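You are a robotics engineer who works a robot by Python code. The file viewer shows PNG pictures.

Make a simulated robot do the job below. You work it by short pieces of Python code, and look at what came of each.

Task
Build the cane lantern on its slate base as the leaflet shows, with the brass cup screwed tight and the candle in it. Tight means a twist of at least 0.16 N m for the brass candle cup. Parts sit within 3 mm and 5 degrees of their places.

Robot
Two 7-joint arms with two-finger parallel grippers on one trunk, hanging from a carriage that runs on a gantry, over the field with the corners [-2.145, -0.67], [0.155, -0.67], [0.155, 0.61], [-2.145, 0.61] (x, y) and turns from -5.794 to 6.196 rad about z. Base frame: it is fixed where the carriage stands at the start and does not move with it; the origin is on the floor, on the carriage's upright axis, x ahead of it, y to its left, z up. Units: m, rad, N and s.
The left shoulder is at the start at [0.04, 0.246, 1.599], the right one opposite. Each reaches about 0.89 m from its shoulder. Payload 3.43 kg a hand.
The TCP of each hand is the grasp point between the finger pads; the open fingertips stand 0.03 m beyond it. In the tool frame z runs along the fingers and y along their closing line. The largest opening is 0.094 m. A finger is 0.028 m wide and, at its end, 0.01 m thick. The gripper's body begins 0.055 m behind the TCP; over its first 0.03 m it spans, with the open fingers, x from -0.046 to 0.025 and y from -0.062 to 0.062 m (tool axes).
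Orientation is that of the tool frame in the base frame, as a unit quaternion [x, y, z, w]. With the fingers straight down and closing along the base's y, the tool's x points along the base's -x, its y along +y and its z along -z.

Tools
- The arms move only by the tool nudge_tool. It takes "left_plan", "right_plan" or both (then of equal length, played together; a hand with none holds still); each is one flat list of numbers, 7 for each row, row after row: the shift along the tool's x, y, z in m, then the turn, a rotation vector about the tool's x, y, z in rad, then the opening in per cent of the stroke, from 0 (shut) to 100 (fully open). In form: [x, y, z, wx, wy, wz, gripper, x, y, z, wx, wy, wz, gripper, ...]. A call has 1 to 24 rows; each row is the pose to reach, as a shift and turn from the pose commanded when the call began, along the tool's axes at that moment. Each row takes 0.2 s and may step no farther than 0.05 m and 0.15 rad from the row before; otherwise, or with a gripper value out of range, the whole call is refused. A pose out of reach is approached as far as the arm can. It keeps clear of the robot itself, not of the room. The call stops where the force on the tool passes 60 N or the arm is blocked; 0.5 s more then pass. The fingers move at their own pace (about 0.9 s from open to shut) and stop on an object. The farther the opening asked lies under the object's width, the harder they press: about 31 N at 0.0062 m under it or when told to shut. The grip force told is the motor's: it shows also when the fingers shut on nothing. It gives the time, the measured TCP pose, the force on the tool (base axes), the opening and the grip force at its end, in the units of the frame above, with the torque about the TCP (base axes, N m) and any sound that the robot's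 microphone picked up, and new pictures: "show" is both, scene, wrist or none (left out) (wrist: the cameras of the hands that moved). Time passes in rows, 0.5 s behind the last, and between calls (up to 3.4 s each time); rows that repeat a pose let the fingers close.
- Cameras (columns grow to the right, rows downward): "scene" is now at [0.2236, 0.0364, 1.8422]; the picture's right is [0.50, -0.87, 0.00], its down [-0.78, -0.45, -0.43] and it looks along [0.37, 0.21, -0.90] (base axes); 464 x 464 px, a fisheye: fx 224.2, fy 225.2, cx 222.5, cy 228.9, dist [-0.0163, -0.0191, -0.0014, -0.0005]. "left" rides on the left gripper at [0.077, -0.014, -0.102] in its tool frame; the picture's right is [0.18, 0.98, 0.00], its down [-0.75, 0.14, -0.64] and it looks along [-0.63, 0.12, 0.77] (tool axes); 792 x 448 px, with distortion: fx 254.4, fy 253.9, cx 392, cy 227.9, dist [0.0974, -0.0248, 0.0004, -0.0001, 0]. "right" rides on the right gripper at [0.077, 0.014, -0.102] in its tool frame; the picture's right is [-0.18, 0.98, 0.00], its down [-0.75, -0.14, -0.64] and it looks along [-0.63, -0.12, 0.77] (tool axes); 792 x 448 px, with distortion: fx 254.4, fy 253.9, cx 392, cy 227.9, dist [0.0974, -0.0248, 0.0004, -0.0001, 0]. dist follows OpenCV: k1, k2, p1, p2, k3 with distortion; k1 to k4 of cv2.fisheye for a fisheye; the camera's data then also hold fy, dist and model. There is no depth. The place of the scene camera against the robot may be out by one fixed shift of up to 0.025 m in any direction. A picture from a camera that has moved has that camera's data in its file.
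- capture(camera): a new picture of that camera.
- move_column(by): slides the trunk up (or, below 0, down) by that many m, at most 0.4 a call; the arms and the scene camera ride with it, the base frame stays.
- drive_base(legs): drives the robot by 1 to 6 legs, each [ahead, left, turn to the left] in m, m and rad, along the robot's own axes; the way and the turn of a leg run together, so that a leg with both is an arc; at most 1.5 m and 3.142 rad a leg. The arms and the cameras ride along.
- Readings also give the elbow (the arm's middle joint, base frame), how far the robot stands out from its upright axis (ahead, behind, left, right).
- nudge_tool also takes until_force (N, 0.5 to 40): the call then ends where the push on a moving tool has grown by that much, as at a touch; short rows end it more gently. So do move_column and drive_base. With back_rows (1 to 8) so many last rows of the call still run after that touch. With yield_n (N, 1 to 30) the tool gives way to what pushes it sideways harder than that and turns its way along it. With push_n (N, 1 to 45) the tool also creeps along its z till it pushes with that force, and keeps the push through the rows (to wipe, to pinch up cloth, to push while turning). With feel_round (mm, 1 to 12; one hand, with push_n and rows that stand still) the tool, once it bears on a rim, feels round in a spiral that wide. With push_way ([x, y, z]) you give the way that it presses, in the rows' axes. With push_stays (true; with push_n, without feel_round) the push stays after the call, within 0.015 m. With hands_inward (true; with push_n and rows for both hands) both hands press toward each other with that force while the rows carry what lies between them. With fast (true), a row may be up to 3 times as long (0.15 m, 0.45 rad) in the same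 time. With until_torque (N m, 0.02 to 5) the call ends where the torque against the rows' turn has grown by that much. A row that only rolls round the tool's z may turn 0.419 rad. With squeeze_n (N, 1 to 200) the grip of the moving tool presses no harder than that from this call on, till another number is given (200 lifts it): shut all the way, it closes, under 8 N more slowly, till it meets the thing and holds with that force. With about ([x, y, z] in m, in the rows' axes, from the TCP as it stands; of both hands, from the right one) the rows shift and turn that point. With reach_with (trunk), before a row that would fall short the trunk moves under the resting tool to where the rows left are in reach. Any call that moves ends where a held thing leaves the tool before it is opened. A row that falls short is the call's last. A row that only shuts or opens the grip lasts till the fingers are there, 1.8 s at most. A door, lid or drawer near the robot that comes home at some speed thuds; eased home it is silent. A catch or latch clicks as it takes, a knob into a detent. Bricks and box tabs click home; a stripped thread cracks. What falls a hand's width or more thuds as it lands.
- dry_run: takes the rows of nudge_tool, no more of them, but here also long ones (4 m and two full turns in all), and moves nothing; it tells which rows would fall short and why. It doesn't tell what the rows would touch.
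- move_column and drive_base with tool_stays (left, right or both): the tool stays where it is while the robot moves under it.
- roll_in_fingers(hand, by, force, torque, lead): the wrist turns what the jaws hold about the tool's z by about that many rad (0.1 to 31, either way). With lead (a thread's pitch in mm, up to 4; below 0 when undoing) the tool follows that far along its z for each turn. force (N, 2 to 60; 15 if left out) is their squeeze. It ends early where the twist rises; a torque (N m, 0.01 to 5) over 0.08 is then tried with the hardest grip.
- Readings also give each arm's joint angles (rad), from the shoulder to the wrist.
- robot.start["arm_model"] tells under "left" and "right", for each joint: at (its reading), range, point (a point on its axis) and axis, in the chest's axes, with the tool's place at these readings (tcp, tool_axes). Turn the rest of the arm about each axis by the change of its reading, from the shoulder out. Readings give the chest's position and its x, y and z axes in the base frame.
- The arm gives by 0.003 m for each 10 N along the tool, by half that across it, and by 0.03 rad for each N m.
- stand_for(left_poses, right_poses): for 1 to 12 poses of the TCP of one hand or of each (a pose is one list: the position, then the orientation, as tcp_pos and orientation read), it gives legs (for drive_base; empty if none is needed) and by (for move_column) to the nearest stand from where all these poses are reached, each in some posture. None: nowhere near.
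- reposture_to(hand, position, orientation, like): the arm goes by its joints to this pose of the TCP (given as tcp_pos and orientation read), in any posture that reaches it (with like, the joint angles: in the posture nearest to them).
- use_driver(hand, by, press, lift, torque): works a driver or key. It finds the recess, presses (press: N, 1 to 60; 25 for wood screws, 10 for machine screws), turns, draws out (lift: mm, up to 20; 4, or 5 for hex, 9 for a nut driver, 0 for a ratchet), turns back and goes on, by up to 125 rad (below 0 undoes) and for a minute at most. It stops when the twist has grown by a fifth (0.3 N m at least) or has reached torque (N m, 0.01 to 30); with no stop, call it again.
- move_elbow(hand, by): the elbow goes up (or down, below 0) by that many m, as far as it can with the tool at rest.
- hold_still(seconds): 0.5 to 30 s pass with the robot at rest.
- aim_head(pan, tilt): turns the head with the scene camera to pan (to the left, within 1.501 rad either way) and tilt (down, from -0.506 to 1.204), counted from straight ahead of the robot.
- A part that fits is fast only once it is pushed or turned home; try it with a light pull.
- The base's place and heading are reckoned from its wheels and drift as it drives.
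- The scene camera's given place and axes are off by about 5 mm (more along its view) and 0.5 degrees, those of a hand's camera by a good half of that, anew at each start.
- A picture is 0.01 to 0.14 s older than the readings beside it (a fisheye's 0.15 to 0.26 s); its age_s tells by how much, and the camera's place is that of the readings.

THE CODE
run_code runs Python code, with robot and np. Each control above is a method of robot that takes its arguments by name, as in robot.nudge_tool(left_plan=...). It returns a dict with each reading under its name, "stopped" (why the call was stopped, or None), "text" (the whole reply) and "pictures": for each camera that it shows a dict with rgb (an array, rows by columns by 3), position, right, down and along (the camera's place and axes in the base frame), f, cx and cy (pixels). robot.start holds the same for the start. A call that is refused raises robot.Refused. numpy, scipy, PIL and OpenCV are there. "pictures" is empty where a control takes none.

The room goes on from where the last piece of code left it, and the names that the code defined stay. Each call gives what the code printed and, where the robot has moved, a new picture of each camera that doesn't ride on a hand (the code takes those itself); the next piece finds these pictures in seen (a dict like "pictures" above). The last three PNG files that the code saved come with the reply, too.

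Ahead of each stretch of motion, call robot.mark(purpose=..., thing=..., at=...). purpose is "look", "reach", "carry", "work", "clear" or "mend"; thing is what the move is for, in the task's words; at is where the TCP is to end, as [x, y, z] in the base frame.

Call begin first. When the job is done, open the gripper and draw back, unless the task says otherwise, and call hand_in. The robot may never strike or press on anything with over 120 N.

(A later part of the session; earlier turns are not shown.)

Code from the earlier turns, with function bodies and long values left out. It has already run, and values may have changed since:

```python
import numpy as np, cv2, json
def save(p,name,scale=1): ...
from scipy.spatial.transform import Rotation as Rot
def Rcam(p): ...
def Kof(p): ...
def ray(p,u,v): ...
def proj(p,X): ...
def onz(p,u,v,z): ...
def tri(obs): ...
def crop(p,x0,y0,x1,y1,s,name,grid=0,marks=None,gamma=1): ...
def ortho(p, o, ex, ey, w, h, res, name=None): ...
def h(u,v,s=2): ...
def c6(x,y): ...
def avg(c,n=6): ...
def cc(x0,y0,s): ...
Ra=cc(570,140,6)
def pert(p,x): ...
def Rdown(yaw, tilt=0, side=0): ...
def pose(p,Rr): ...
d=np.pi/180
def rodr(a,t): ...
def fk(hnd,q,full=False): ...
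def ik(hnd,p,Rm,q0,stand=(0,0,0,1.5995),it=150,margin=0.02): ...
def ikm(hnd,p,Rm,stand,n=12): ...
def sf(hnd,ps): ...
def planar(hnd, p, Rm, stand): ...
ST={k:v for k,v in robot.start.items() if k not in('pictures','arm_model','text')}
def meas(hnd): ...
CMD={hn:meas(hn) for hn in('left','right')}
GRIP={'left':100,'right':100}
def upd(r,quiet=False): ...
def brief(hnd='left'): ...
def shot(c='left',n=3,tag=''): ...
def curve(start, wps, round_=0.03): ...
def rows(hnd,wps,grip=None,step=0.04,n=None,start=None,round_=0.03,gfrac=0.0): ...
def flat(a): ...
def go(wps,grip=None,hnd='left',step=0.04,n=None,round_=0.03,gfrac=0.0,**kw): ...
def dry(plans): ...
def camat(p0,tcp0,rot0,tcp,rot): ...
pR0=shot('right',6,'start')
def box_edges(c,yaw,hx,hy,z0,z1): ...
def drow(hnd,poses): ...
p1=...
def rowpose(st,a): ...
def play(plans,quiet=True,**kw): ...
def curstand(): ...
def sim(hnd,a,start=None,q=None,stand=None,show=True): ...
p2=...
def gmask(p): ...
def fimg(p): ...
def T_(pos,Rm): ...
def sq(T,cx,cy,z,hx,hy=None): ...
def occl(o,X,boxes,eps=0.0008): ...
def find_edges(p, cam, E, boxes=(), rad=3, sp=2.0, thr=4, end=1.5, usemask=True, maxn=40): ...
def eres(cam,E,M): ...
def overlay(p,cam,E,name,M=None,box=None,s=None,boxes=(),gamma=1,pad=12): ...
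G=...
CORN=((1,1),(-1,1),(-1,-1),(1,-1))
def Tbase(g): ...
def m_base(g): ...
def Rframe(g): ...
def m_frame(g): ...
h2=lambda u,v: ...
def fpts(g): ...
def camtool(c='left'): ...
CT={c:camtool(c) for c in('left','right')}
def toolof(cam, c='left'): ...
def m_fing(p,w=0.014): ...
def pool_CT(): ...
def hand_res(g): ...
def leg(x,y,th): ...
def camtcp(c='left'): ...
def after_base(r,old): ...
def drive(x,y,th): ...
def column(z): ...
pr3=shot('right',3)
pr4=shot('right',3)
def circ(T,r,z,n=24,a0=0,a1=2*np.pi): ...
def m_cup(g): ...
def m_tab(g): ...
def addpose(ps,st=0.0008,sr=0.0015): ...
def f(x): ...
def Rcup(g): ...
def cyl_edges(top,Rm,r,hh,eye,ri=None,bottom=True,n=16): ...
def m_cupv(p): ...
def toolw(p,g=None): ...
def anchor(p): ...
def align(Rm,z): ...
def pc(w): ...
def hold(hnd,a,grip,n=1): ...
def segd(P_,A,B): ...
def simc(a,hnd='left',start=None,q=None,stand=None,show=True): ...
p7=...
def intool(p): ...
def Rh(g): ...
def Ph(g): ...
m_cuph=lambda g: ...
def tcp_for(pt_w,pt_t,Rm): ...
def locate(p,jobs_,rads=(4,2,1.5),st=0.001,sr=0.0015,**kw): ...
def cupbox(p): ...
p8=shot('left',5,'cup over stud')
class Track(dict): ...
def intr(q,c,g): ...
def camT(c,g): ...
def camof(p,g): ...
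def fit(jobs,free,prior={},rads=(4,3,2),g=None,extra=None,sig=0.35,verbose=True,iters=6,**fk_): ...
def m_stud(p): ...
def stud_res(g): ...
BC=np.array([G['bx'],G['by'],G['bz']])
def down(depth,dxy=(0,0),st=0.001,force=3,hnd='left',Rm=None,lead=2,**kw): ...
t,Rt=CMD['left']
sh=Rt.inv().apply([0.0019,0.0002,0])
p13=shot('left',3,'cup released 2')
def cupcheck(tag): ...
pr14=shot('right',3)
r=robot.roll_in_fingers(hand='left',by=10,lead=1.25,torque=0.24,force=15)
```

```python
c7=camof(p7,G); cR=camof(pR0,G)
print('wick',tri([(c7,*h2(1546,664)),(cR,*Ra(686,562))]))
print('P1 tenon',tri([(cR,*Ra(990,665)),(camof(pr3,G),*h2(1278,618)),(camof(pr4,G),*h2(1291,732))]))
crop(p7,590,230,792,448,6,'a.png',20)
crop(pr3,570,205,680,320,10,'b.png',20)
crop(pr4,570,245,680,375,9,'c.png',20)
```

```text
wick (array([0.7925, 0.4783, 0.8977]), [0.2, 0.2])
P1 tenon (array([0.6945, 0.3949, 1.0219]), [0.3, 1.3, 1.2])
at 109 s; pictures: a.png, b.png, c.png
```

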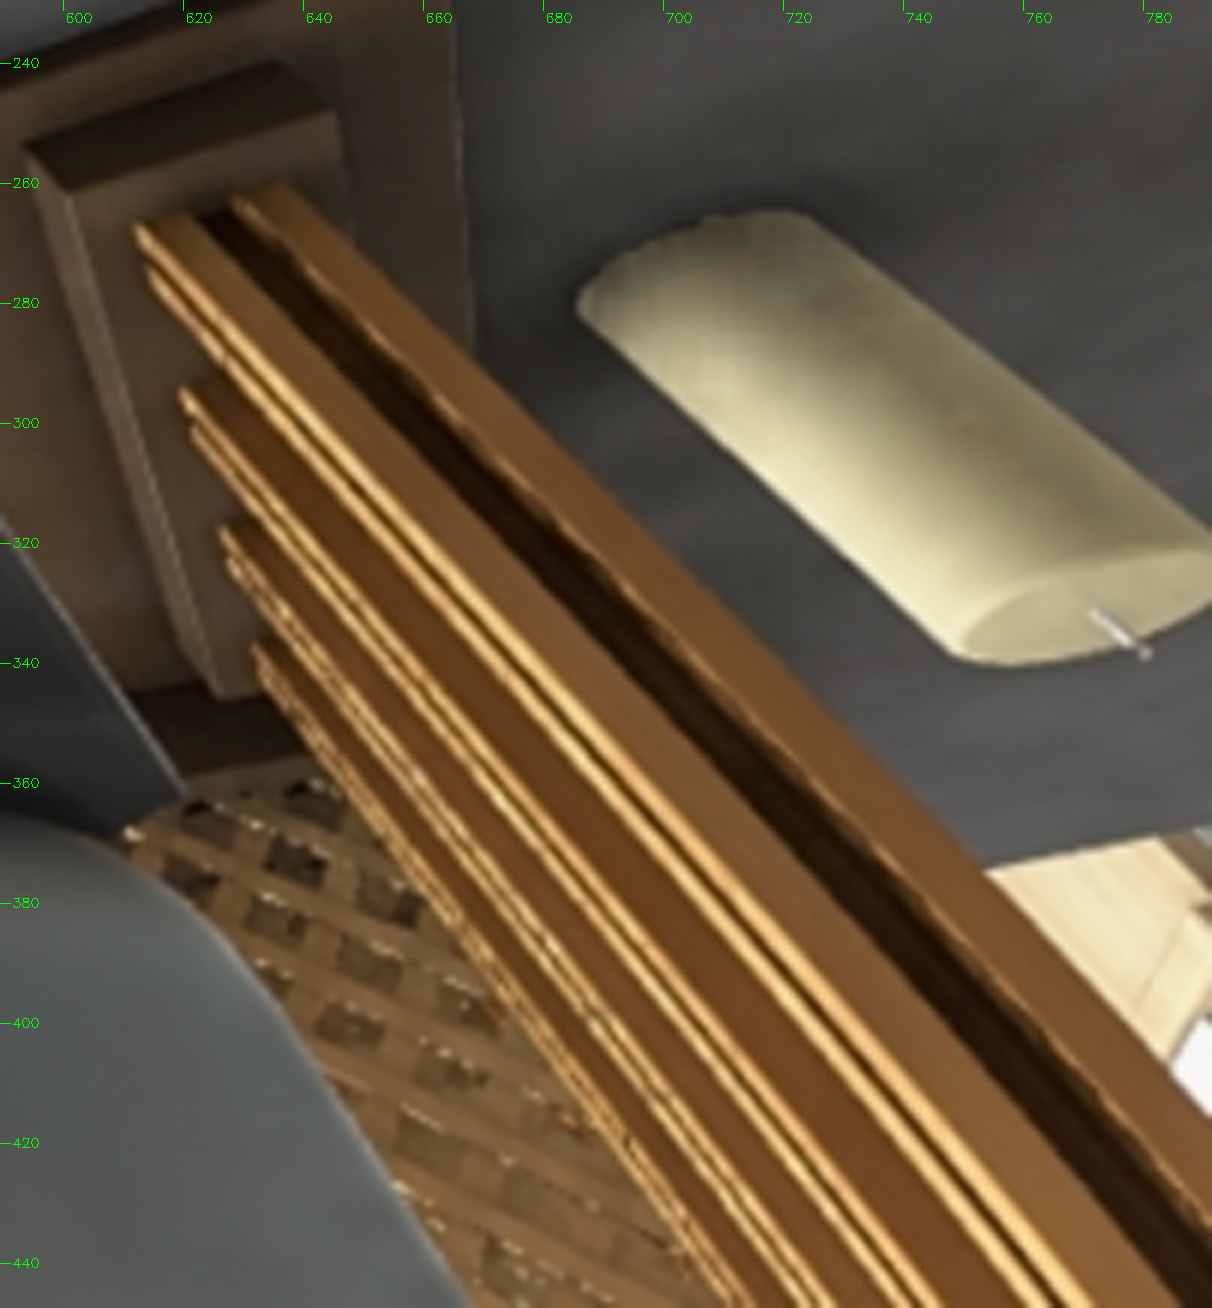

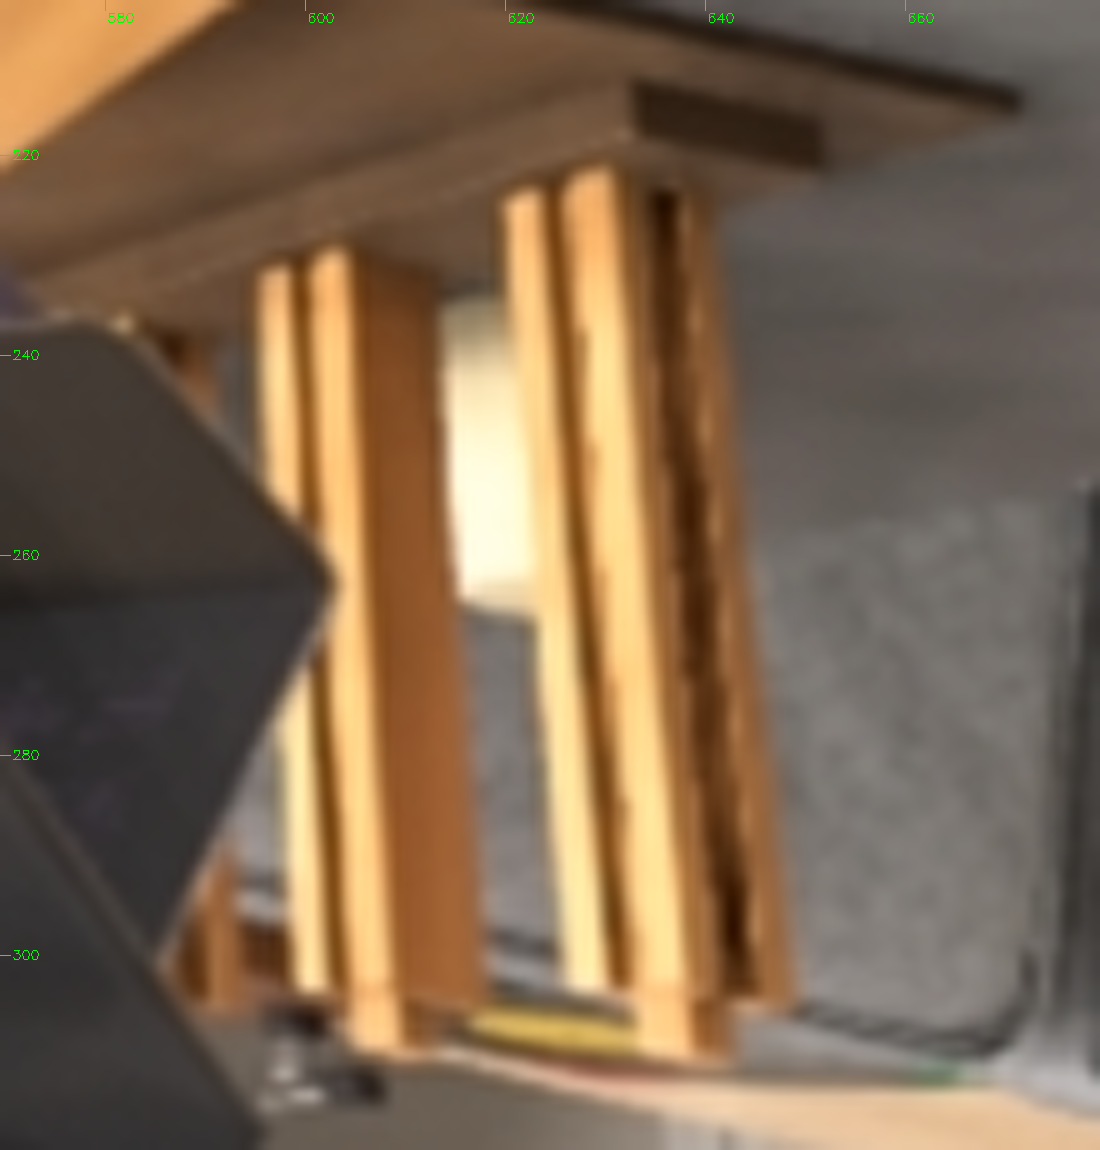

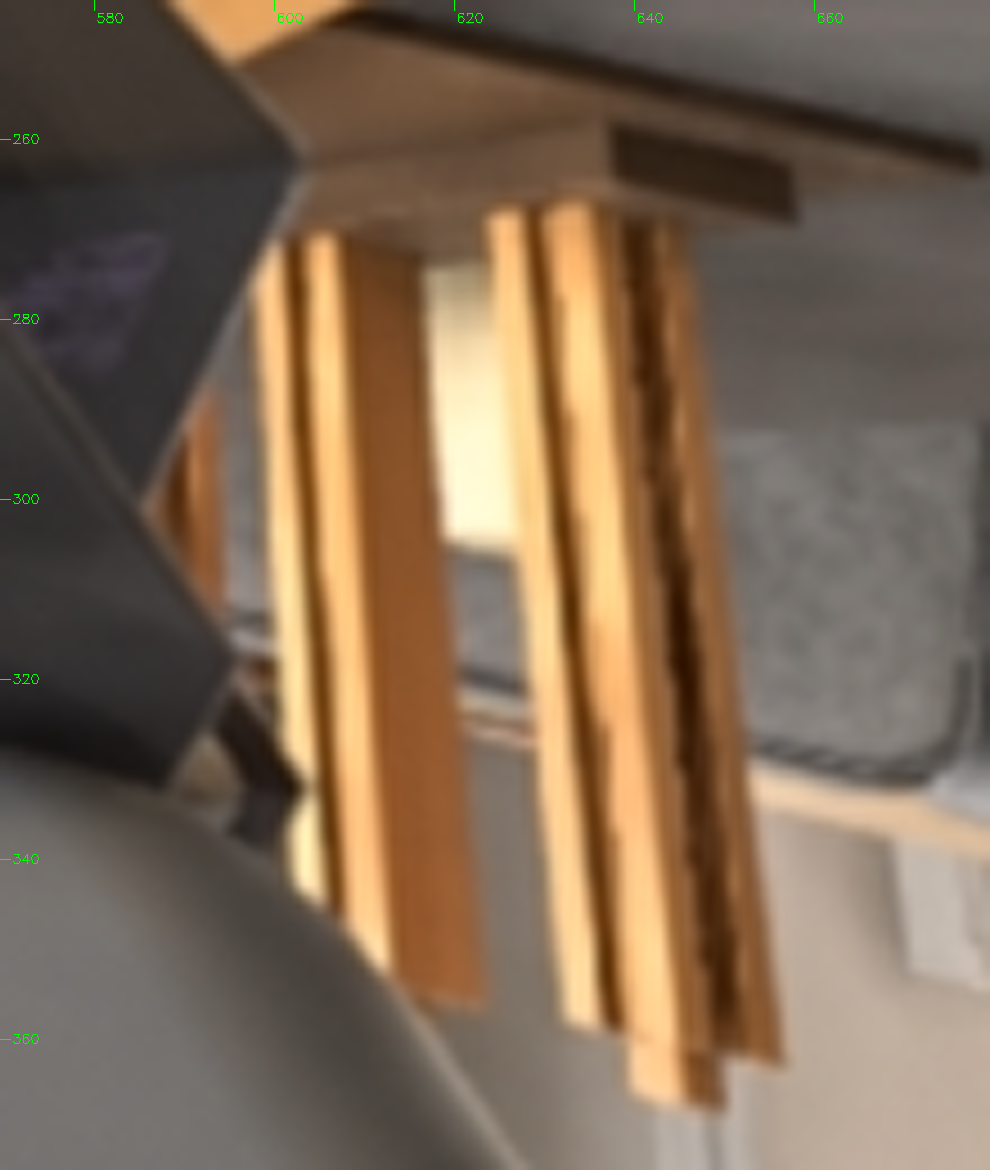

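```python
G.update(pa=0.012,pL=0.168,pt=0.005,ptl=0.012,pg=0.0035,pd=0.006,rkz=0.842)
def post_geom(g,pos,Rm,top=True,bottom=True,inner=True):
    a,w,dp,Lp,t,tl=g['pa'],g['pg'],g['pd'],g['pL'],g['pt'],g['ptl']; T=T_(pos,Rm)
    poly=np.array([(a,a),(w,a),(w,a-dp),(-w,a-dp),(-w,a),(-a,a),(-a,-a),(a,-a),(a,-w),(a-dp,-w),(a-dp,w),(a,w)])
    lo=T(np.c_[poly,np.zeros(12)]); hi=T(np.c_[poly,np.full(12,Lp)]); E=[]
    for i in range(12):
        if inner or i not in(2,3,9,10): E.append((lo[i],hi[i]))
        if top: E.append((hi[i],hi[(i+1)%12]))
        if bottom and i not in (1,2,3,8,9,10): E.append((lo[i],lo[(i+1)%12]))
    if top:
        E+=sq(T,0,0,Lp+tl,t)
        for sx,sy in CORN: E.append(tuple(T([[sx*t,sy*t,Lp],[sx*t,sy*t,Lp+tl]])))
    return E
def post_boxes(g,pos,Rm):
    a,w,dp,Lp,t,tl=g['pa'],g['pg'],g['pd'],g['pL'],g['pt'],g['ptl']; B=[]
    for x0,x1,y0,y1 in[(-a,a-dp,-a,a-dp),(-a,a,-a,-w),(-a,-w,-a,a),(w,a,w,a)]:
        B.append((pos+Rm@[(x0+x1)/2,(y0+y1)/2,Lp/2],Rm,[(x1-x0)/2,(y1-y0)/2,Lp/2]))
    B.append((pos+Rm@[0,0,Lp/2],Rm,[t,t,Lp/2+tl])); return B
for i,(x,yw) in enumerate([(0.6945,180),(0.7555,-90),(0.8165,180),(0.8775,-90)],1):
    G.update({'P%dx'%i:x,'P%dy'%i:0.395,'P%dw'%i:yw*d,'P%drx'%i:0.,'P%dry'%i:0.})
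def Ppose(g,i): return np.array([g['P%dx'%i],g['P%dy'%i],g.get('P%dz'%i,g['rkz'])]),Rot.from_rotvec([g['P%drx'%i],g['P%dry'%i],0]).as_matrix()@rodr([0,0,1],g['P%dw'%i])
def m_posts(ids,**kw): return lambda g: sum([post_geom(g,*Ppose(g,i),**kw) for i in ids],[])
def b_posts(ids): return lambda g: sum([post_boxes(g,*Ppose(g,i)) for i in ids],[])
G.update(nx=0.7925,ny=0.4783,nz=0.895,nr=0.018,nh=0.072)
def m_cand(p):
    eye=camof(p,G)['position']
    return lambda g: cyl_edges(np.array([g['nx'],g['ny'],g['nz']]),np.eye(3),g['nr'],g['nh'],eye)
A4=(1,2,3,4)
a=overlay(pR0,camof(pR0,G),m_posts(A4)(G)+m_cand(pR0)(G),'a.png',boxes=b_posts(A4)(G))
a=overlay(p7,camof(p7,G),m_posts(A4)(G)+m_cand(p7)(G),'b.png',boxes=b_posts(A4)(G))
```

```text
at 109 s; pictures: a.png, b.png
```

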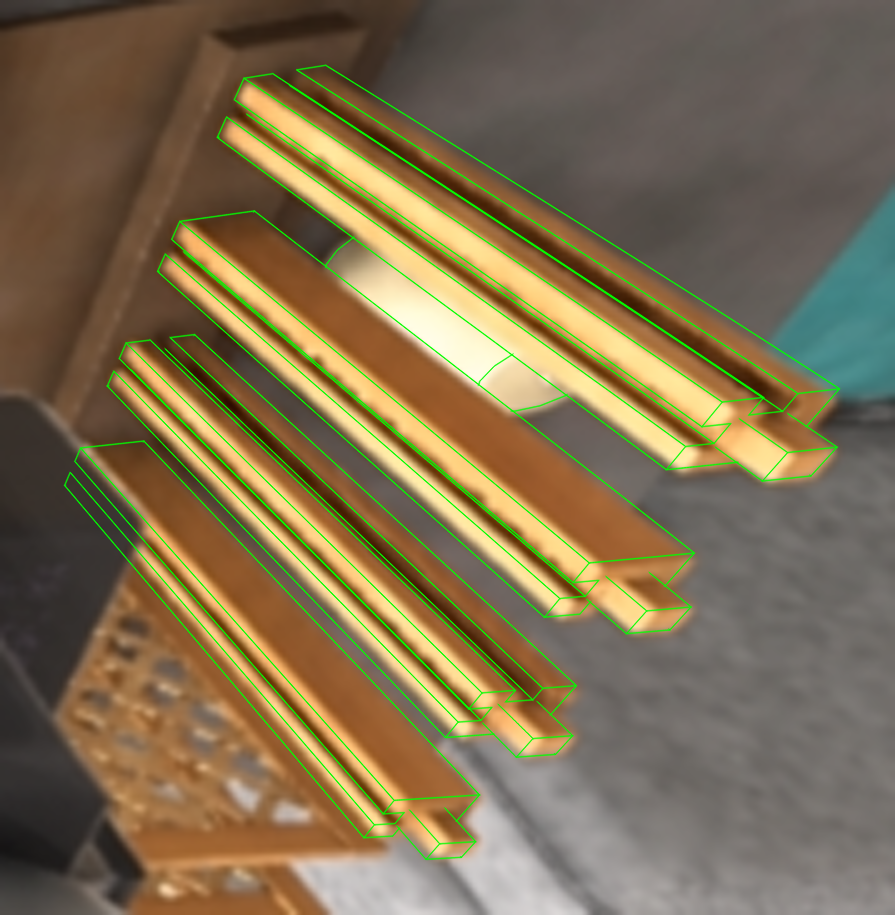

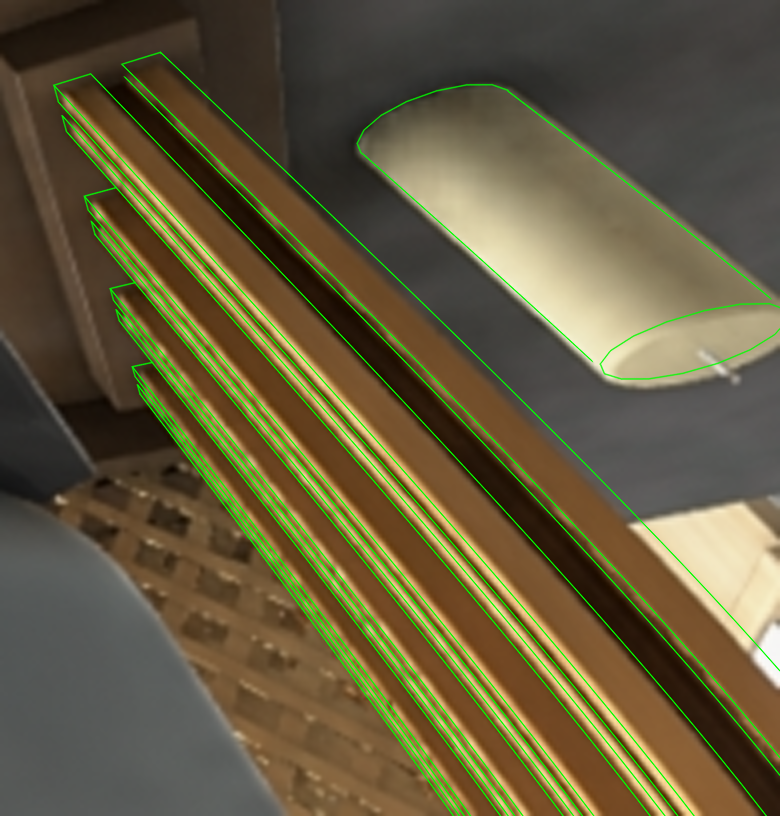

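```python
pj=[(p,m_posts(A4,inner=False),b_posts(A4)) for p in (pR0,p7,pr3,pr4,p1,p2)]
nj=[(p,m_cand(p),b_posts(A4)) for p in (pR0,p7,p8,pr3)]
pfree=['pa','pL','pt','ptl','pg','pd','rkz']+['P%d%s'%(i,k) for i in A4 for k in 'xy']
G['rkz']=0.844;G['pL']=0.166;G['pa']=0.0115
Ms,sd=fit(pj,pfree,{k:0.002 for k in pfree},rads=(2,1.5,1.2))
Ms2,sd=fit(nj,['nx','ny','nz','nr','nh'],{},rads=(3,2,1.5))
overlay(pR0,camof(pR0,G),m_posts(A4)(G)+m_cand(pR0)(G),'a.png',boxes=b_posts(A4)(G))
overlay(p7,camof(p7,G),m_posts(A4)(G)+m_cand(p7)(G),'b.png',boxes=b_posts(A4)(G))
```

```text
pa=0.0108(0.0000) pL=0.1689(0.0002) pt=0.0046(0.0001) ptl=0.0109(0.0002) pg=0.0033(0.0000) pd=0.0024(0.0005) rkz=0.8434(0.0001) P1x=0.6945(0.0001) P1y=0.3946(0.0000) P2x=0.7542(0.0001) P2y=0.3945(0.0001) P3x=0.8140(0.0001) P3y=0.3943(0.0001) P4x=0.8725(0.0003) P4y=0.3933(0.0001)
res [(1, 933, 0.2), (15, 634, 0.31), (9, 252, 0.25), (11, 152, 0.92), (5, 37, 0.24)]
nx=0.7908(0.0007) ny=0.4777(0.0003) nz=0.8975(0.0003) nr=0.0189(0.0001) nh=0.0724(0.0002)
res [(1, 14, 0.43), (15, 132, 0.07), (17, 67, 0.07), (9, 8, 0.09)]
at 109 s; pictures: a.png, b.png
```

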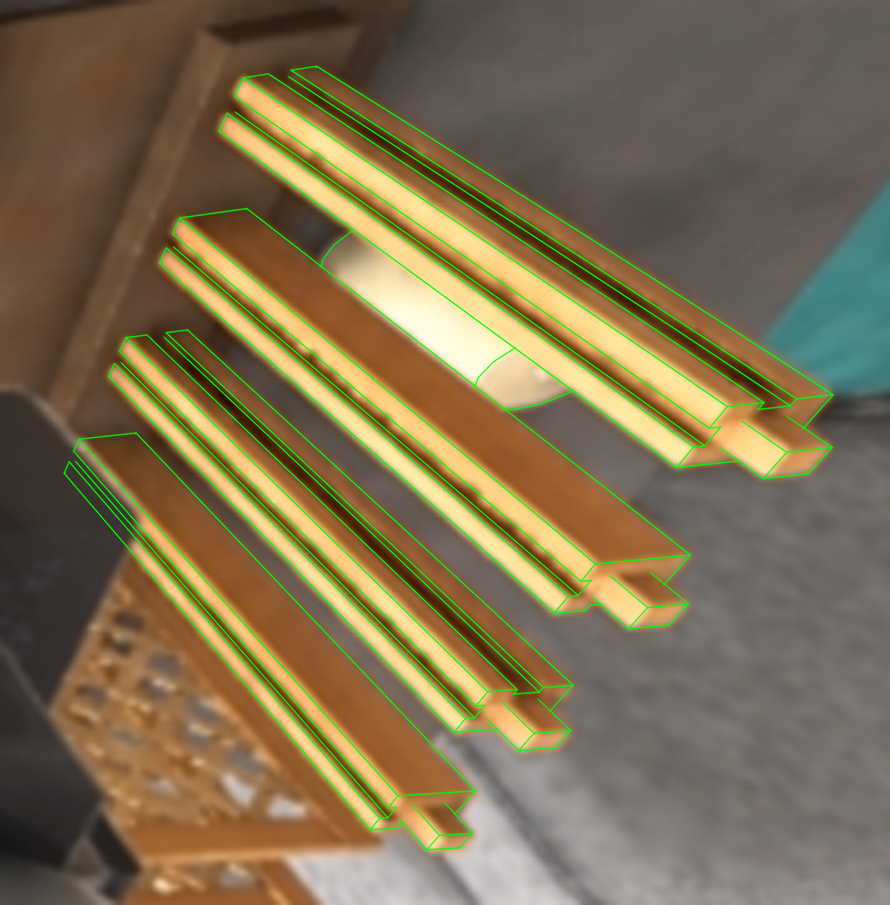

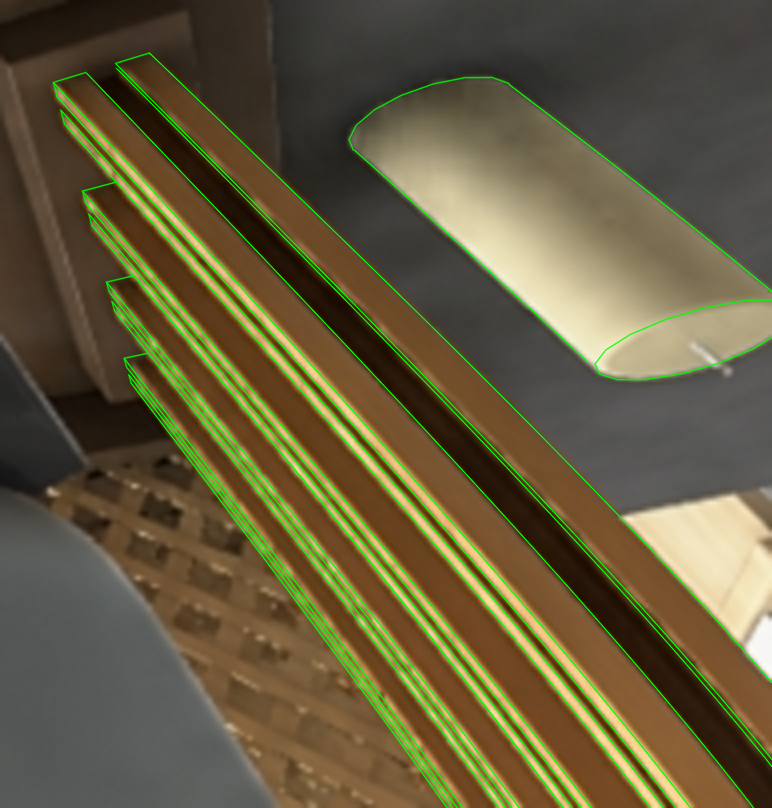

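```python
G.update(pa=0.011,pL=0.169,pt=0.0048,ptl=0.011,pd=0.005,P3x=0.8143,P4x=0.8743,P4y=0.3943)
NG=np.array([G['nx'],G['ny'],G['nz']-0.012]); Rn=Rdown(-90*d,12*d); nz_=Rn.apply([0,0,1])
t,Rt=CMD['left']
wps=[(t+[0,0,0.06],Rt),(np.array([0.60,0.34,1.06]),Rdown(-110*d,6*d)),(np.array([0.70,0.45,1.085]),Rdown(-92*d,12*d)),(NG+[0,0.012,0.13],Rn),(NG+[0,0.006,0.075],Rn)]
a=rows('left',wps,grip=pc(0.06),round_=0.05,gfrac=0.3); print(len(a)); Q=simc(a); print(dry({'left':a})['text'][:0])
stt=rowpose(CMD['left'],a[-1])
b=rows('left',[(NG,Rn)],start=stt); Q=simc(b,start=stt,q=Q[-1])
print('back')
wb=[(NG+[0,0.005,0.12],Rn),(np.array([0.70,0.47,1.095]),Rn),(np.array([0.62,0.37,1.095]),Rdown(-75*d,12*d)),(BC+[0,0,0.125],Rdown(-50*d,12*d))]
c=rows('left',wb,start=(NG,Rn),round_=0.05); Q=simc(c,start=(NG,Rn),q=Q[-1])
```

```text
17
[ 0.13  0.71 -1.03  1.87 -1.07 -1.04 -0.14] err 0.0000 elbow [0.45 0.56 1.23] tcp [0.425 0.264 0.905] leaf 0.073 
[ 0.13  0.7  -0.94  1.97 -1.34 -1.05  0.09] err 0.0001 elbow [0.45 0.56 1.23] tcp [0.43  0.266 0.942] leaf 0.080 
[ 0.14  0.75 -0.85  2.02 -1.44 -0.97  0.26] err 0.0000 elbow [0.46 0.57 1.24] tcp [0.455 0.277 0.966] leaf 0.090 
[ 0.19  0.83 -0.83  2.05 -1.45 -0.87  0.4 ] err 0.0000 elbow [0.48 0.59 1.26] tcp [0.483 0.289 0.984] leaf 0.105 
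[ 0.22  0.9  -0.79  2.07 -1.44 -0.76  0.51] err 0.0000 elbow [0.5  0.6  1.28] tcp [0.51  0.301 1.001] leaf 0.120 
[ 0.24  0.96 -0.73  2.08 -1.45 -0.67  0.6 ] err 0.0000 elbow [0.5  0.61 1.3 ] tcp [0.538 0.313 1.019] leaf 0.116 
[ 0.25  1.02 -0.68  2.07 -1.45 -0.58  0.69] err 0.0000 elbow [0.51 0.62 1.32] tcp [0.565 0.325 1.037] leaf 0.108 
[ 0.26  1.08 -0.61  2.05 -1.44 -0.49  0.77] err 0.0000 elbow [0.51 0.63 1.34] tcp [0.593 0.338 1.055] leaf 0.101 
[ 0.22  1.16 -0.54  2.01 -1.37 -0.4   0.76] err 0.0000 elbow [0.51 0.65 1.36] tcp [0.621 0.363 1.065] leaf 0.087 
[ 0.16  1.25 -0.48  1.96 -1.29 -0.3   0.73] err 0.0000 elbow [0.51 0.67 1.39] tcp [0.646 0.391 1.072] leaf 0.078 
[ 0.11  1.33 -0.44  1.9  -1.21 -0.2   0.71] err 0.0000 elbow [0.5  0.68 1.41] tcp [0.672 0.419 1.078] leaf 0.080 
[ 0.08  1.37 -0.41  1.8  -1.16 -0.11  0.68] err 0.0000 elbow [0.5  0.69 1.42] tcp [0.699 0.445 1.08 ] leaf 0.087 
[ 0.14  1.3  -0.43  1.64 -1.19 -0.11  0.57] err 0.0000 elbow [0.51 0.68 1.4 ] tcp [0.728 0.462 1.063] leaf 0.096 
[ 0.24  1.21 -0.47  1.44 -1.23 -0.13  0.44] err 0.0000 elbow [0.51 0.66 1.38] tcp [0.757 0.475 1.042] leaf 0.113 
[ 0.35  1.12 -0.52  1.23 -1.23 -0.15  0.3 ] err 0.0001 elbow [0.53 0.64 1.36] tcp [0.783 0.486 1.016] leaf 0.132 
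[ 0.4   1.04 -0.57  1.07 -1.18 -0.17  0.2 ] err 0.0000 elbow [0.53 0.61 1.34] tcp [0.791 0.486 0.98 ] leaf 0.125 
[ 0.41  1.   -0.59  1.01 -1.15 -0.17  0.15] err 0.0000 elbow [0.54 0.6  1.33] tcp [0.791 0.484 0.96 ] leaf 0.113 
every row is in reach

[ 0.43  0.96 -0.62  0.93 -1.12 -0.17  0.11] err 0.0000 elbow [0.54 0.59 1.32] tcp [0.791 0.482 0.942] leaf 0.102 
[ 0.48  0.87 -0.67  0.75 -1.06 -0.15  0.  ] err 0.0001 elbow [0.54 0.57 1.3 ] tcp [0.791 0.479 0.904] leaf 0.083 
[ 0.52  0.81 -0.7   0.63 -1.03 -0.13 -0.06] err 0.0001 elbow [0.55 0.55 1.3 ] tcp [0.791 0.478 0.886] leaf 0.075 
back
[ 0.48  0.87 -0.67  0.76 -1.06 -0.15  0.  ] err 0.0000 elbow [0.54 0.57 1.3 ] tcp [0.791 0.479 0.905] leaf 0.083 
[ 0.43  0.96 -0.6   0.94 -1.13 -0.18  0.11] err 0.0001 elbow [0.54 0.59 1.32] tcp [0.791 0.48  0.944] leaf 0.103 
[ 0.39  1.03 -0.55  1.09 -1.2  -0.18  0.21] err 0.0000 elbow [0.53 0.61 1.34] tcp [0.79  0.482 0.982] leaf 0.126 
[ 0.32  1.12 -0.49  1.27 -1.24 -0.17  0.33] err 0.0000 elbow [0.52 0.64 1.36] tcp [0.777 0.481 1.018] leaf 0.127 
[ 0.18  1.22 -0.41  1.48 -1.22 -0.13  0.47] err 0.0001 elbow [0.51 0.66 1.38] tcp [0.75  0.477 1.046] leaf 0.106 
[ 0.04  1.35 -0.34  1.68 -1.17 -0.08  0.61] err 0.0001 elbow [0.5  0.69 1.42] tcp [0.723 0.473 1.073] leaf 0.089 
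[-0.12  1.47 -0.28  1.86 -1.07 -0.05  0.78] err 0.0000 elbow [0.5  0.7  1.46] tcp [0.694 0.46  1.093] leaf 0.079 
[-0.13  1.46 -0.27  1.98 -1.07 -0.14  0.96] err 0.0000 elbow [0.5  0.7  1.45] tcp [0.668 0.431 1.095] leaf 0.072 
[-0.09  1.38 -0.28  2.07 -1.13 -0.25  1.12] err 0.0001 elbow [0.49 0.69 1.43] tcp [0.644 0.4   1.095] leaf 0.071 
[-0.04  1.29 -0.32  2.15 -1.21 -0.37  1.28] err 0.0000 elbow [0.49 0.68 1.4 ] tcp [0.618 0.372 1.091] leaf 0.084 
[-0.04  1.22 -0.37  2.2  -1.21 -0.5   1.39] err 0.0000 elbow [0.49 0.68 1.37] tcp [0.589 0.353 1.075] leaf 0.090 
[-0.06  1.14 -0.43  2.23 -1.21 -0.63  1.47] err 0.0000 elbow [0.48 0.67 1.35] tcp [0.559 0.337 1.056] leaf 0.098 
[-0.08  1.06 -0.49  2.24 -1.19 -0.76  1.53] err 0.0000 elbow [0.46 0.66 1.32] tcp [0.529 0.321 1.038] leaf 0.106 
[-0.11  0.97 -0.55  2.24 -1.15 -0.89  1.56] err 0.0000 elbow [0.45 0.65 1.29] tcp [0.5   0.304 1.019] leaf 0.116 
[-0.15  0.89 -0.62  2.22 -1.05 -1.02  1.54] err 0.0001 elbow [0.43 0.64 1.27] tcp [0.47  0.288 1.   ] leaf 0.103 
[-0.18  0.83 -0.71  2.19 -0.85 -1.13  1.44] err 0.0000 elbow [0.41 0.63 1.26] tcp [0.44  0.272 0.981] leaf 0.090 
[-0.18  0.82 -0.78  2.18 -0.69 -1.17  1.37] err 0.0001 elbow [0.4  0.63 1.25] tcp [0.425 0.264 0.972] leaf 0.086
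at 109 s; pictures: scene
```

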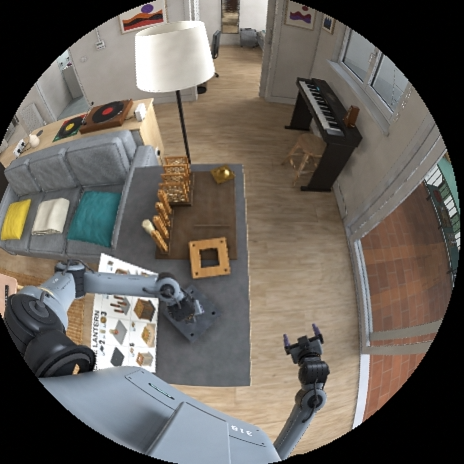

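```python
def Rlean(yaw,ang,az):
    # tool yawed, fingers leaning by ang toward azimuth az
    return Rot.from_rotvec(ang*np.array([np.sin(az),-np.cos(az),0]))*Rdown(yaw)
print(Rlean(-90*d,12*d,-90*d).apply([0,0,1]))
wps=[(t+[0,0,0.035],Rt),(t+[0.04,0.015,0.085],Rlean(-145*d,12*d,-90*d)),(np.array([0.60,0.34,1.06]),Rlean(-110*d,12*d,-90*d)),(np.array([0.70,0.45,1.085]),Rn),(NG+[0,0.012,0.13],Rn),(NG+[0,0.006,0.075],Rn)]
a=rows('left',wps,grip=pc(0.06),round_=0.04,gfrac=0.3); Q=simc(a,show=False); print(len(a),Q[:,4].round(2))
if 'every row' in dry({'left':a})['text']:
    robot.mark(purpose='reach',thing='candle',at=NG.tolist())
    play({'left':a}); p16=shot('left',5,'over candle'); save(p16,'b.png',2)
    overlay(p16,camof(p16,G),m_posts(A4)(G)+m_cand(p16)(G),'a.png',boxes=b_posts(A4)(G),box=(100,0,792,448),s=2)
```

```text
[ 0.     -0.2079 -0.9781]
17 [-1.06 -1.11 -1.   -0.98 -1.06 -1.12 -1.17 -1.2  -1.18 -1.14 -1.12 -1.13 -1.18 -1.22 -1.23 -1.18 -1.15]
every row is in reach
t 113.3 stopped None tcp [0.7909 0.487  0.9604] yaw -90.26 z [ 0.001  -0.2095 -0.9778] F [0.6, 0.7, 0.5] M [0.03, -0.04, 0.03] open 0.0601 0.1 q [ 0.42  1.02 -0.63  1.03 -1.14 -0.15  0.17]
at 113 s; pictures: scene, b.png, a.png
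```

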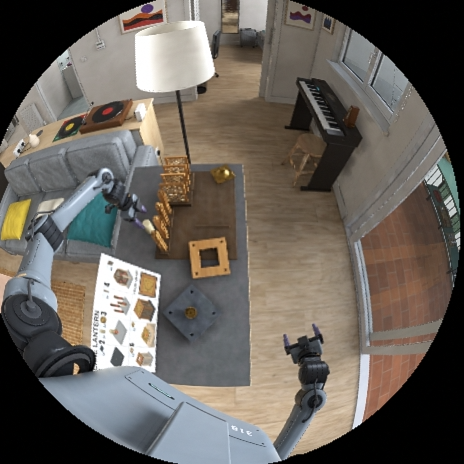

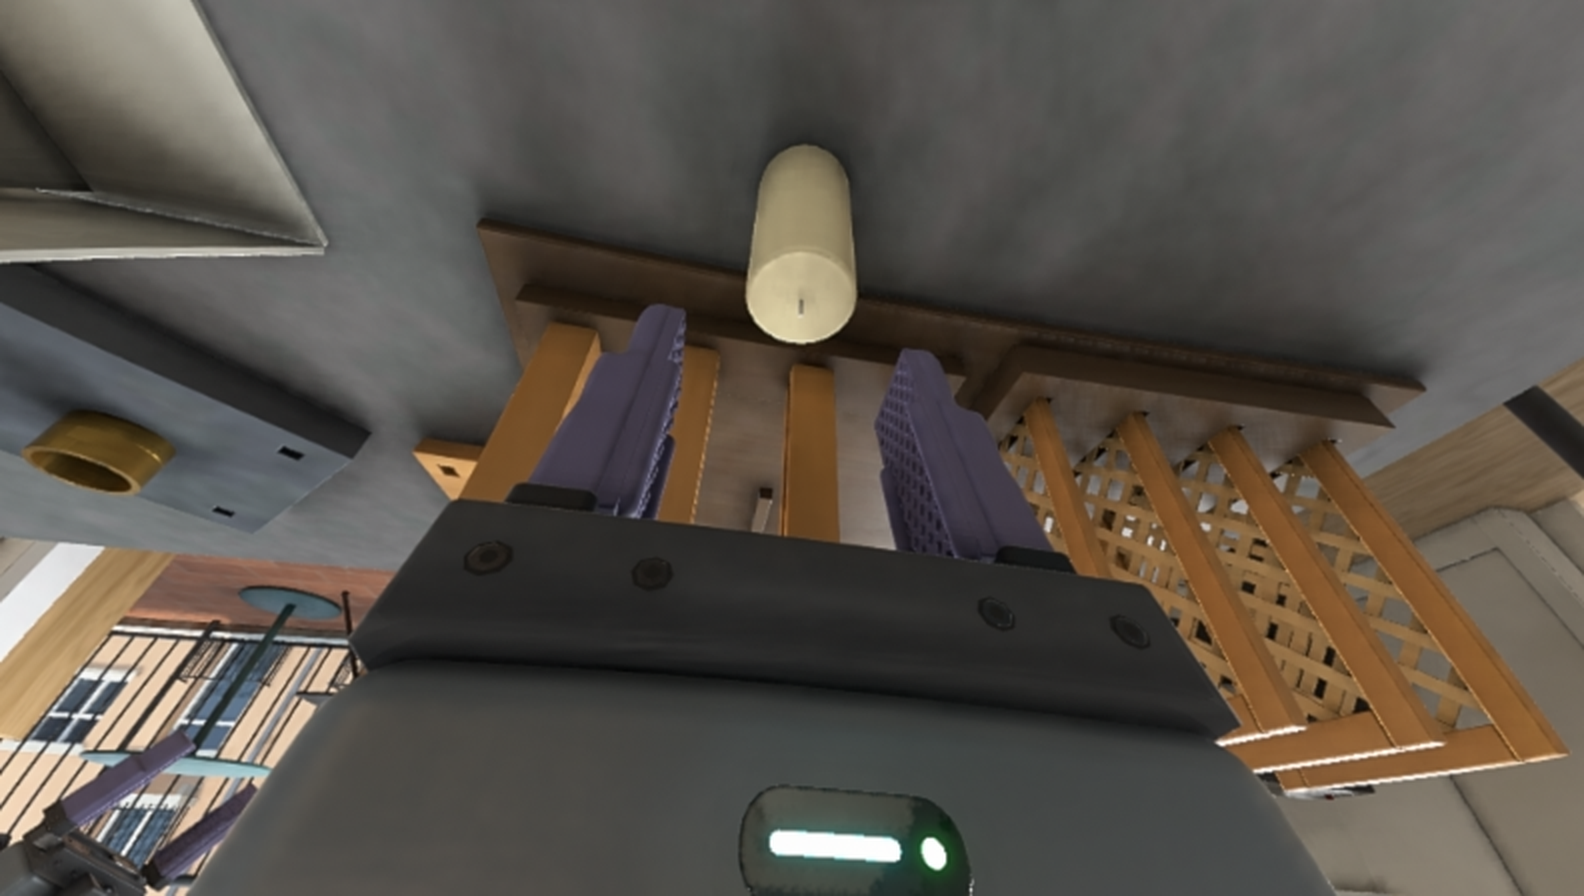

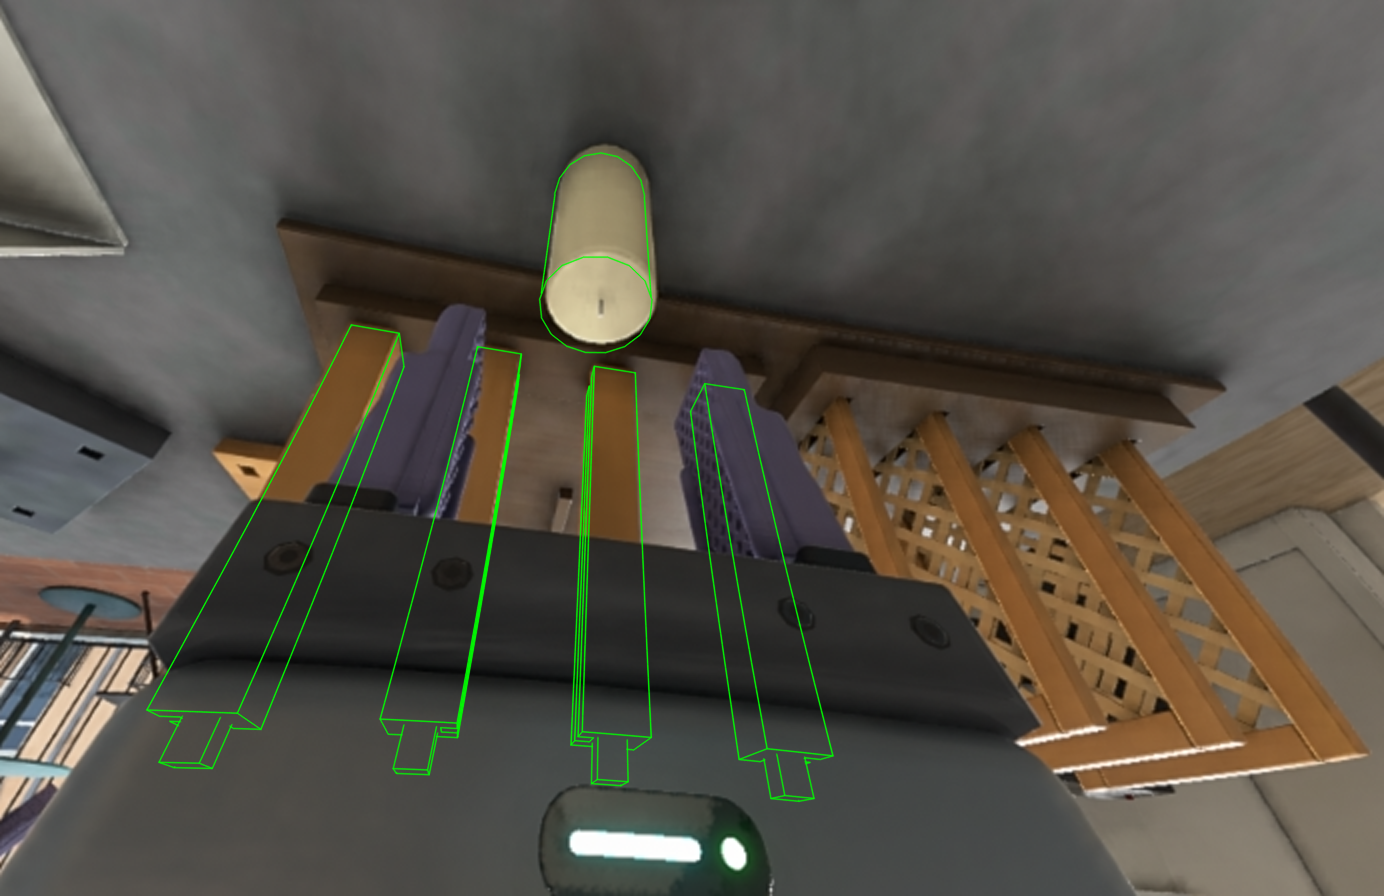

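```python
def cupw(g): return [(np.array([g['bx'],g['by'],g['bz']+0.013]),np.eye(3),[0.024,0.024,0.015])]
Ms=locate(p16,[(m_posts(A4,inner=False),b_posts(A4)),(m_base,cupw),m_frame],rads=(3,2,1.5))
Gt=dict(G); fit([(p16,m_cand(p16))],['nx','ny'],{},rads=(5,3,2),g=G)
pk,pp=addpose([p16])
Ms,sd=fit(nj+[(p16,m_cand(p16)),(p16,m_posts(A4,inner=False),b_posts(A4)),(p16,m_base,cupw)],['nx','ny','nz','nr','nh']+pk,pp,rads=(3,2,1.5))
anchor(p16); overlay(p16,camof(p16,G),m_cand(p16)(G),'a.png',Ms[4])
NG=np.array([G['nx'],G['ny'],G['nz']-0.012]); print(NG)
a=hold('left',rows('left',[(NG,Rn)],step=0.025),0)
if 'every row' in dry({'left':a})['text']:
    play({'left':a},squeeze_n=20); p17=shot('left',5,'candle held'); save(p17,'b.png',2)
```

```text
res [(27, 238, 0.37), (27, 101, 0.18), (27, 33, 0.39)]
pose corr [ 1.3 -0.7  1.2  0.9  2.6  0.9]
nx=0.7930(0.0001) ny=0.4804(0.0001)
res [(27, 144, 0.39)]
nx=0.7934(0.0001) ny=0.4788(0.0001) nz=0.8958(0.0001) nr=0.0190(0.0000) nh=0.0719(0.0002)
res [(1, 12, 0.58), (15, 130, 0.08), (17, 68, 0.08), (9, 3, 0.06), (27, 142, 0.12), (27, 241, 0.46), (27, 101, 0.1)]
anchor shift [-0.9944  1.7093  2.8308] mm [ 0.4982  0.0628 -5.5938] mrad
[0.7934 0.4788 0.8838]
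every row is in reach
t 116.2 stopped None tcp [0.796  0.4806 0.8793] yaw -89.67 z [ 0.0006 -0.211  -0.9775] F [0.3, -0.6, -0.6] M [0.01, 0.02, 0.01] open 0.0378 17.9 q [ 0.57  0.79 -0.77  0.55 -1.01 -0.08 -0.08]
at 116 s; pictures: scene, a.png, b.png
```

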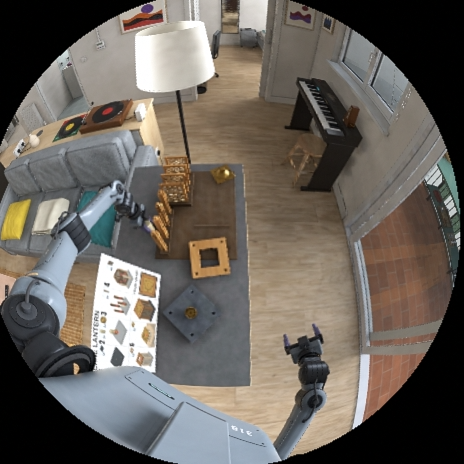

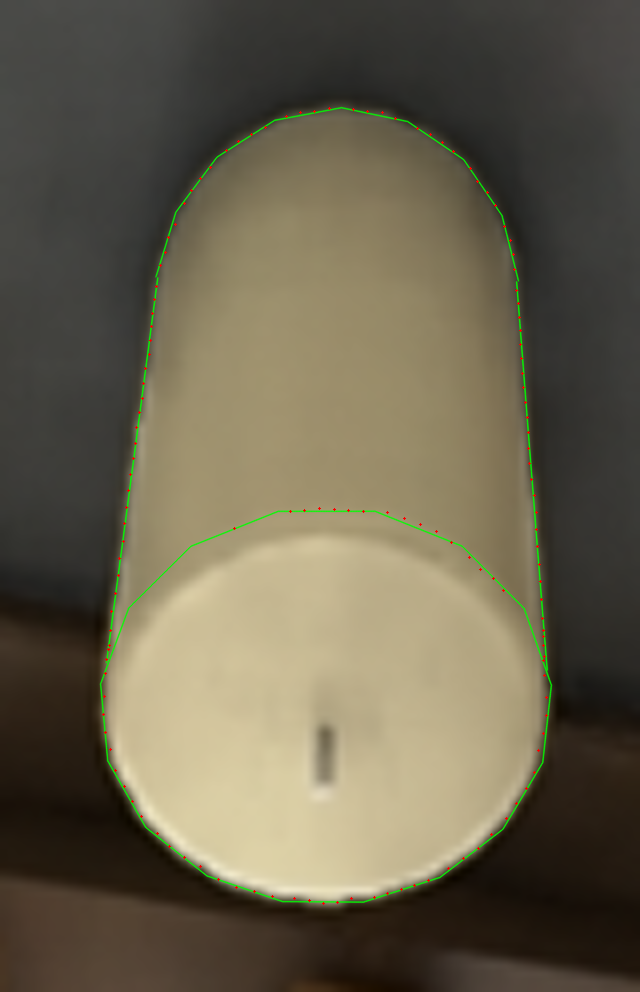

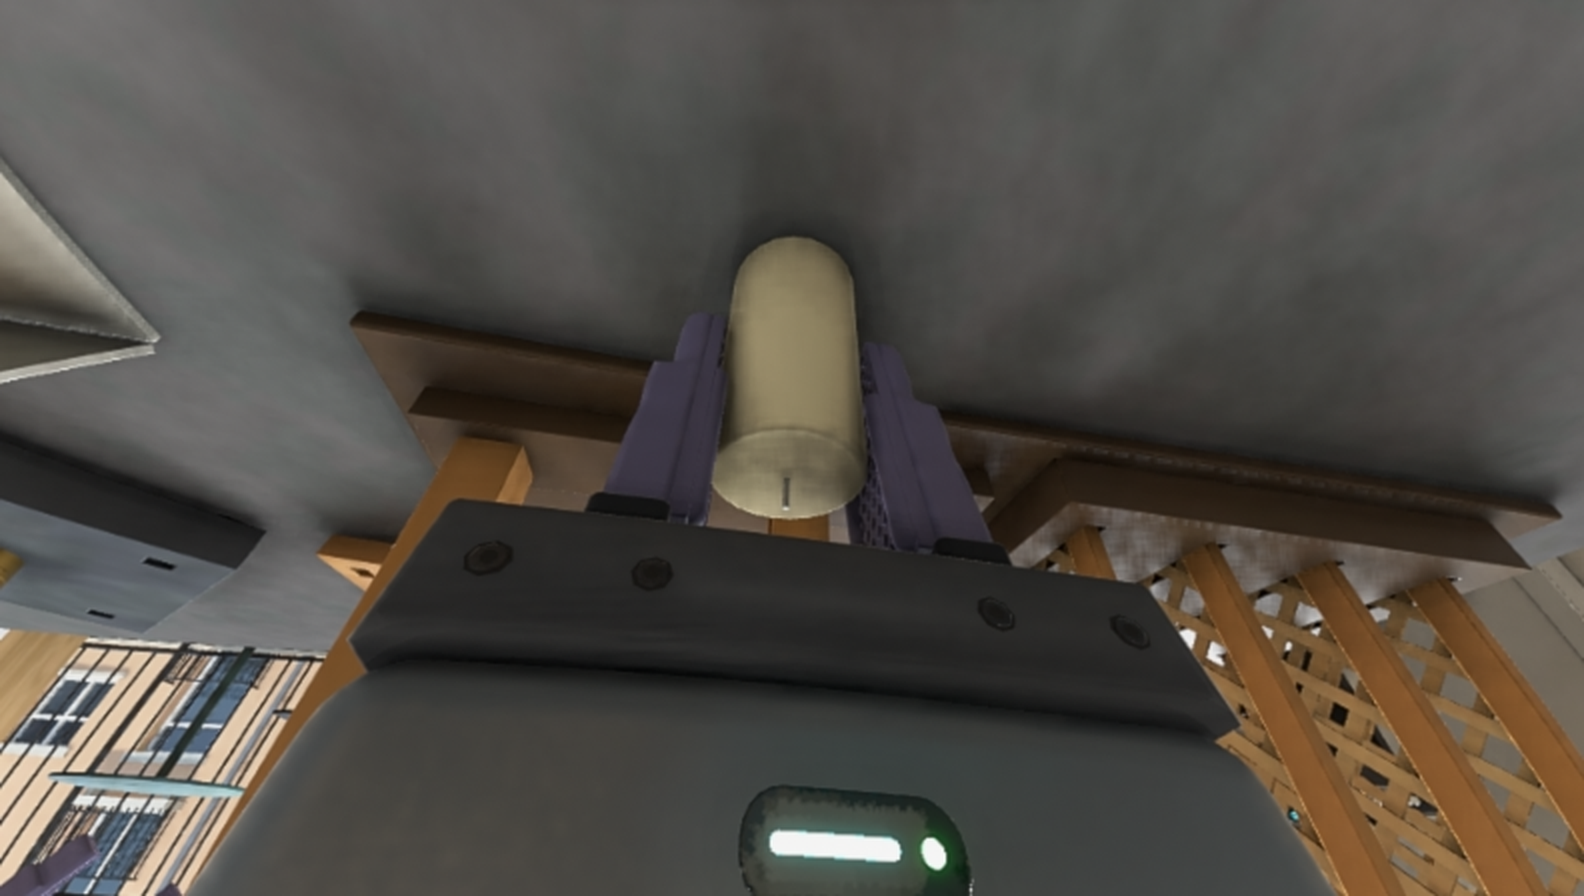

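```python
G.update(hx=0.0,hy=0.,hz=-0.014,hrx=0.,hry=12*d,hrz=0.)
up_t=Rn.inv().apply([0,0,1]); print(up_t,Rh(G)[:,2]); G['hx']=0.014*up_t[0]
m_candh=lambda g: cyl_edges(Ph(g),Rh(g),g['nr'],g['nh'],CT['left'][0])
if Rh(G)[0,2]*up_t[0]<0: G['hry']*=-1
Ms,sd=fit([(intool(p17),m_candh)],['hx','hy','hz','hrx','hry'],{},rads=(6,4,2,1.5)); nb=Ph(G)-Rh(G)[:,2]*G['nh']; print(nb,Rh(G)[:,2])
overlay(p17,camT('left',G),m_candh(G),'a.png',Ms[0])
RIM=BC+[0,0,0.0267]
wb=[(NG+[0,0.005,0.12],Rn),(np.array([0.70,0.475,1.10]),Rn),(np.array([0.61,0.37,1.095]),Rn),(np.array([0.45,0.275,1.0]),Rn),(tcp_for(RIM+[0,0,0.02],nb,Rn),Rn)]
a=rows('left',wb,round_=0.05); Q=simc(a,show=False); print(len(a),Q[:,4].round(2))
if 'every row' in dry({'left':a})['text']:
    robot.mark(purpose='carry',thing='candle',at=tcp_for(RIM-[0,0,0.018],nb,Rn).tolist())
    play({'left':a}); p18=shot('left',5,'candle over cup'); save(p18,'b.png',2)
```

```text
[-0.2079  0.     -0.9781] [-0.2079  0.     -0.9781]
hx=-0.0053(0.0002) hy=0.0010(0.0001) hz=-0.0111(0.0004) hrx=0.0147(0.0019) hry=0.2503(0.0029)
res [(1028, 135, 0.18)]
[ 0.0125 -0.0001  0.0585] [-0.2476  0.0145 -0.9687]
18 [-1.05 -1.12 -1.18 -1.22 -1.21 -1.16 -1.06 -1.03 -1.08 -1.16 -1.21 -1.22 -1.22 -1.21 -1.19 -1.13 -0.96 -0.85]
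every row is in reach
t 120.2 stopped None tcp [0.428  0.2569 0.9483] yaw -89.67 z [ 0.0006 -0.2082 -0.9781] F [-0.5, -0.8, -1.1] M [0.02, 0.0, 0.0] open 0.0378 18.3 q [-0.07  0.82 -0.82  2.07 -0.85 -0.95  0.82]
at 120 s; pictures: scene, a.png, b.png
```

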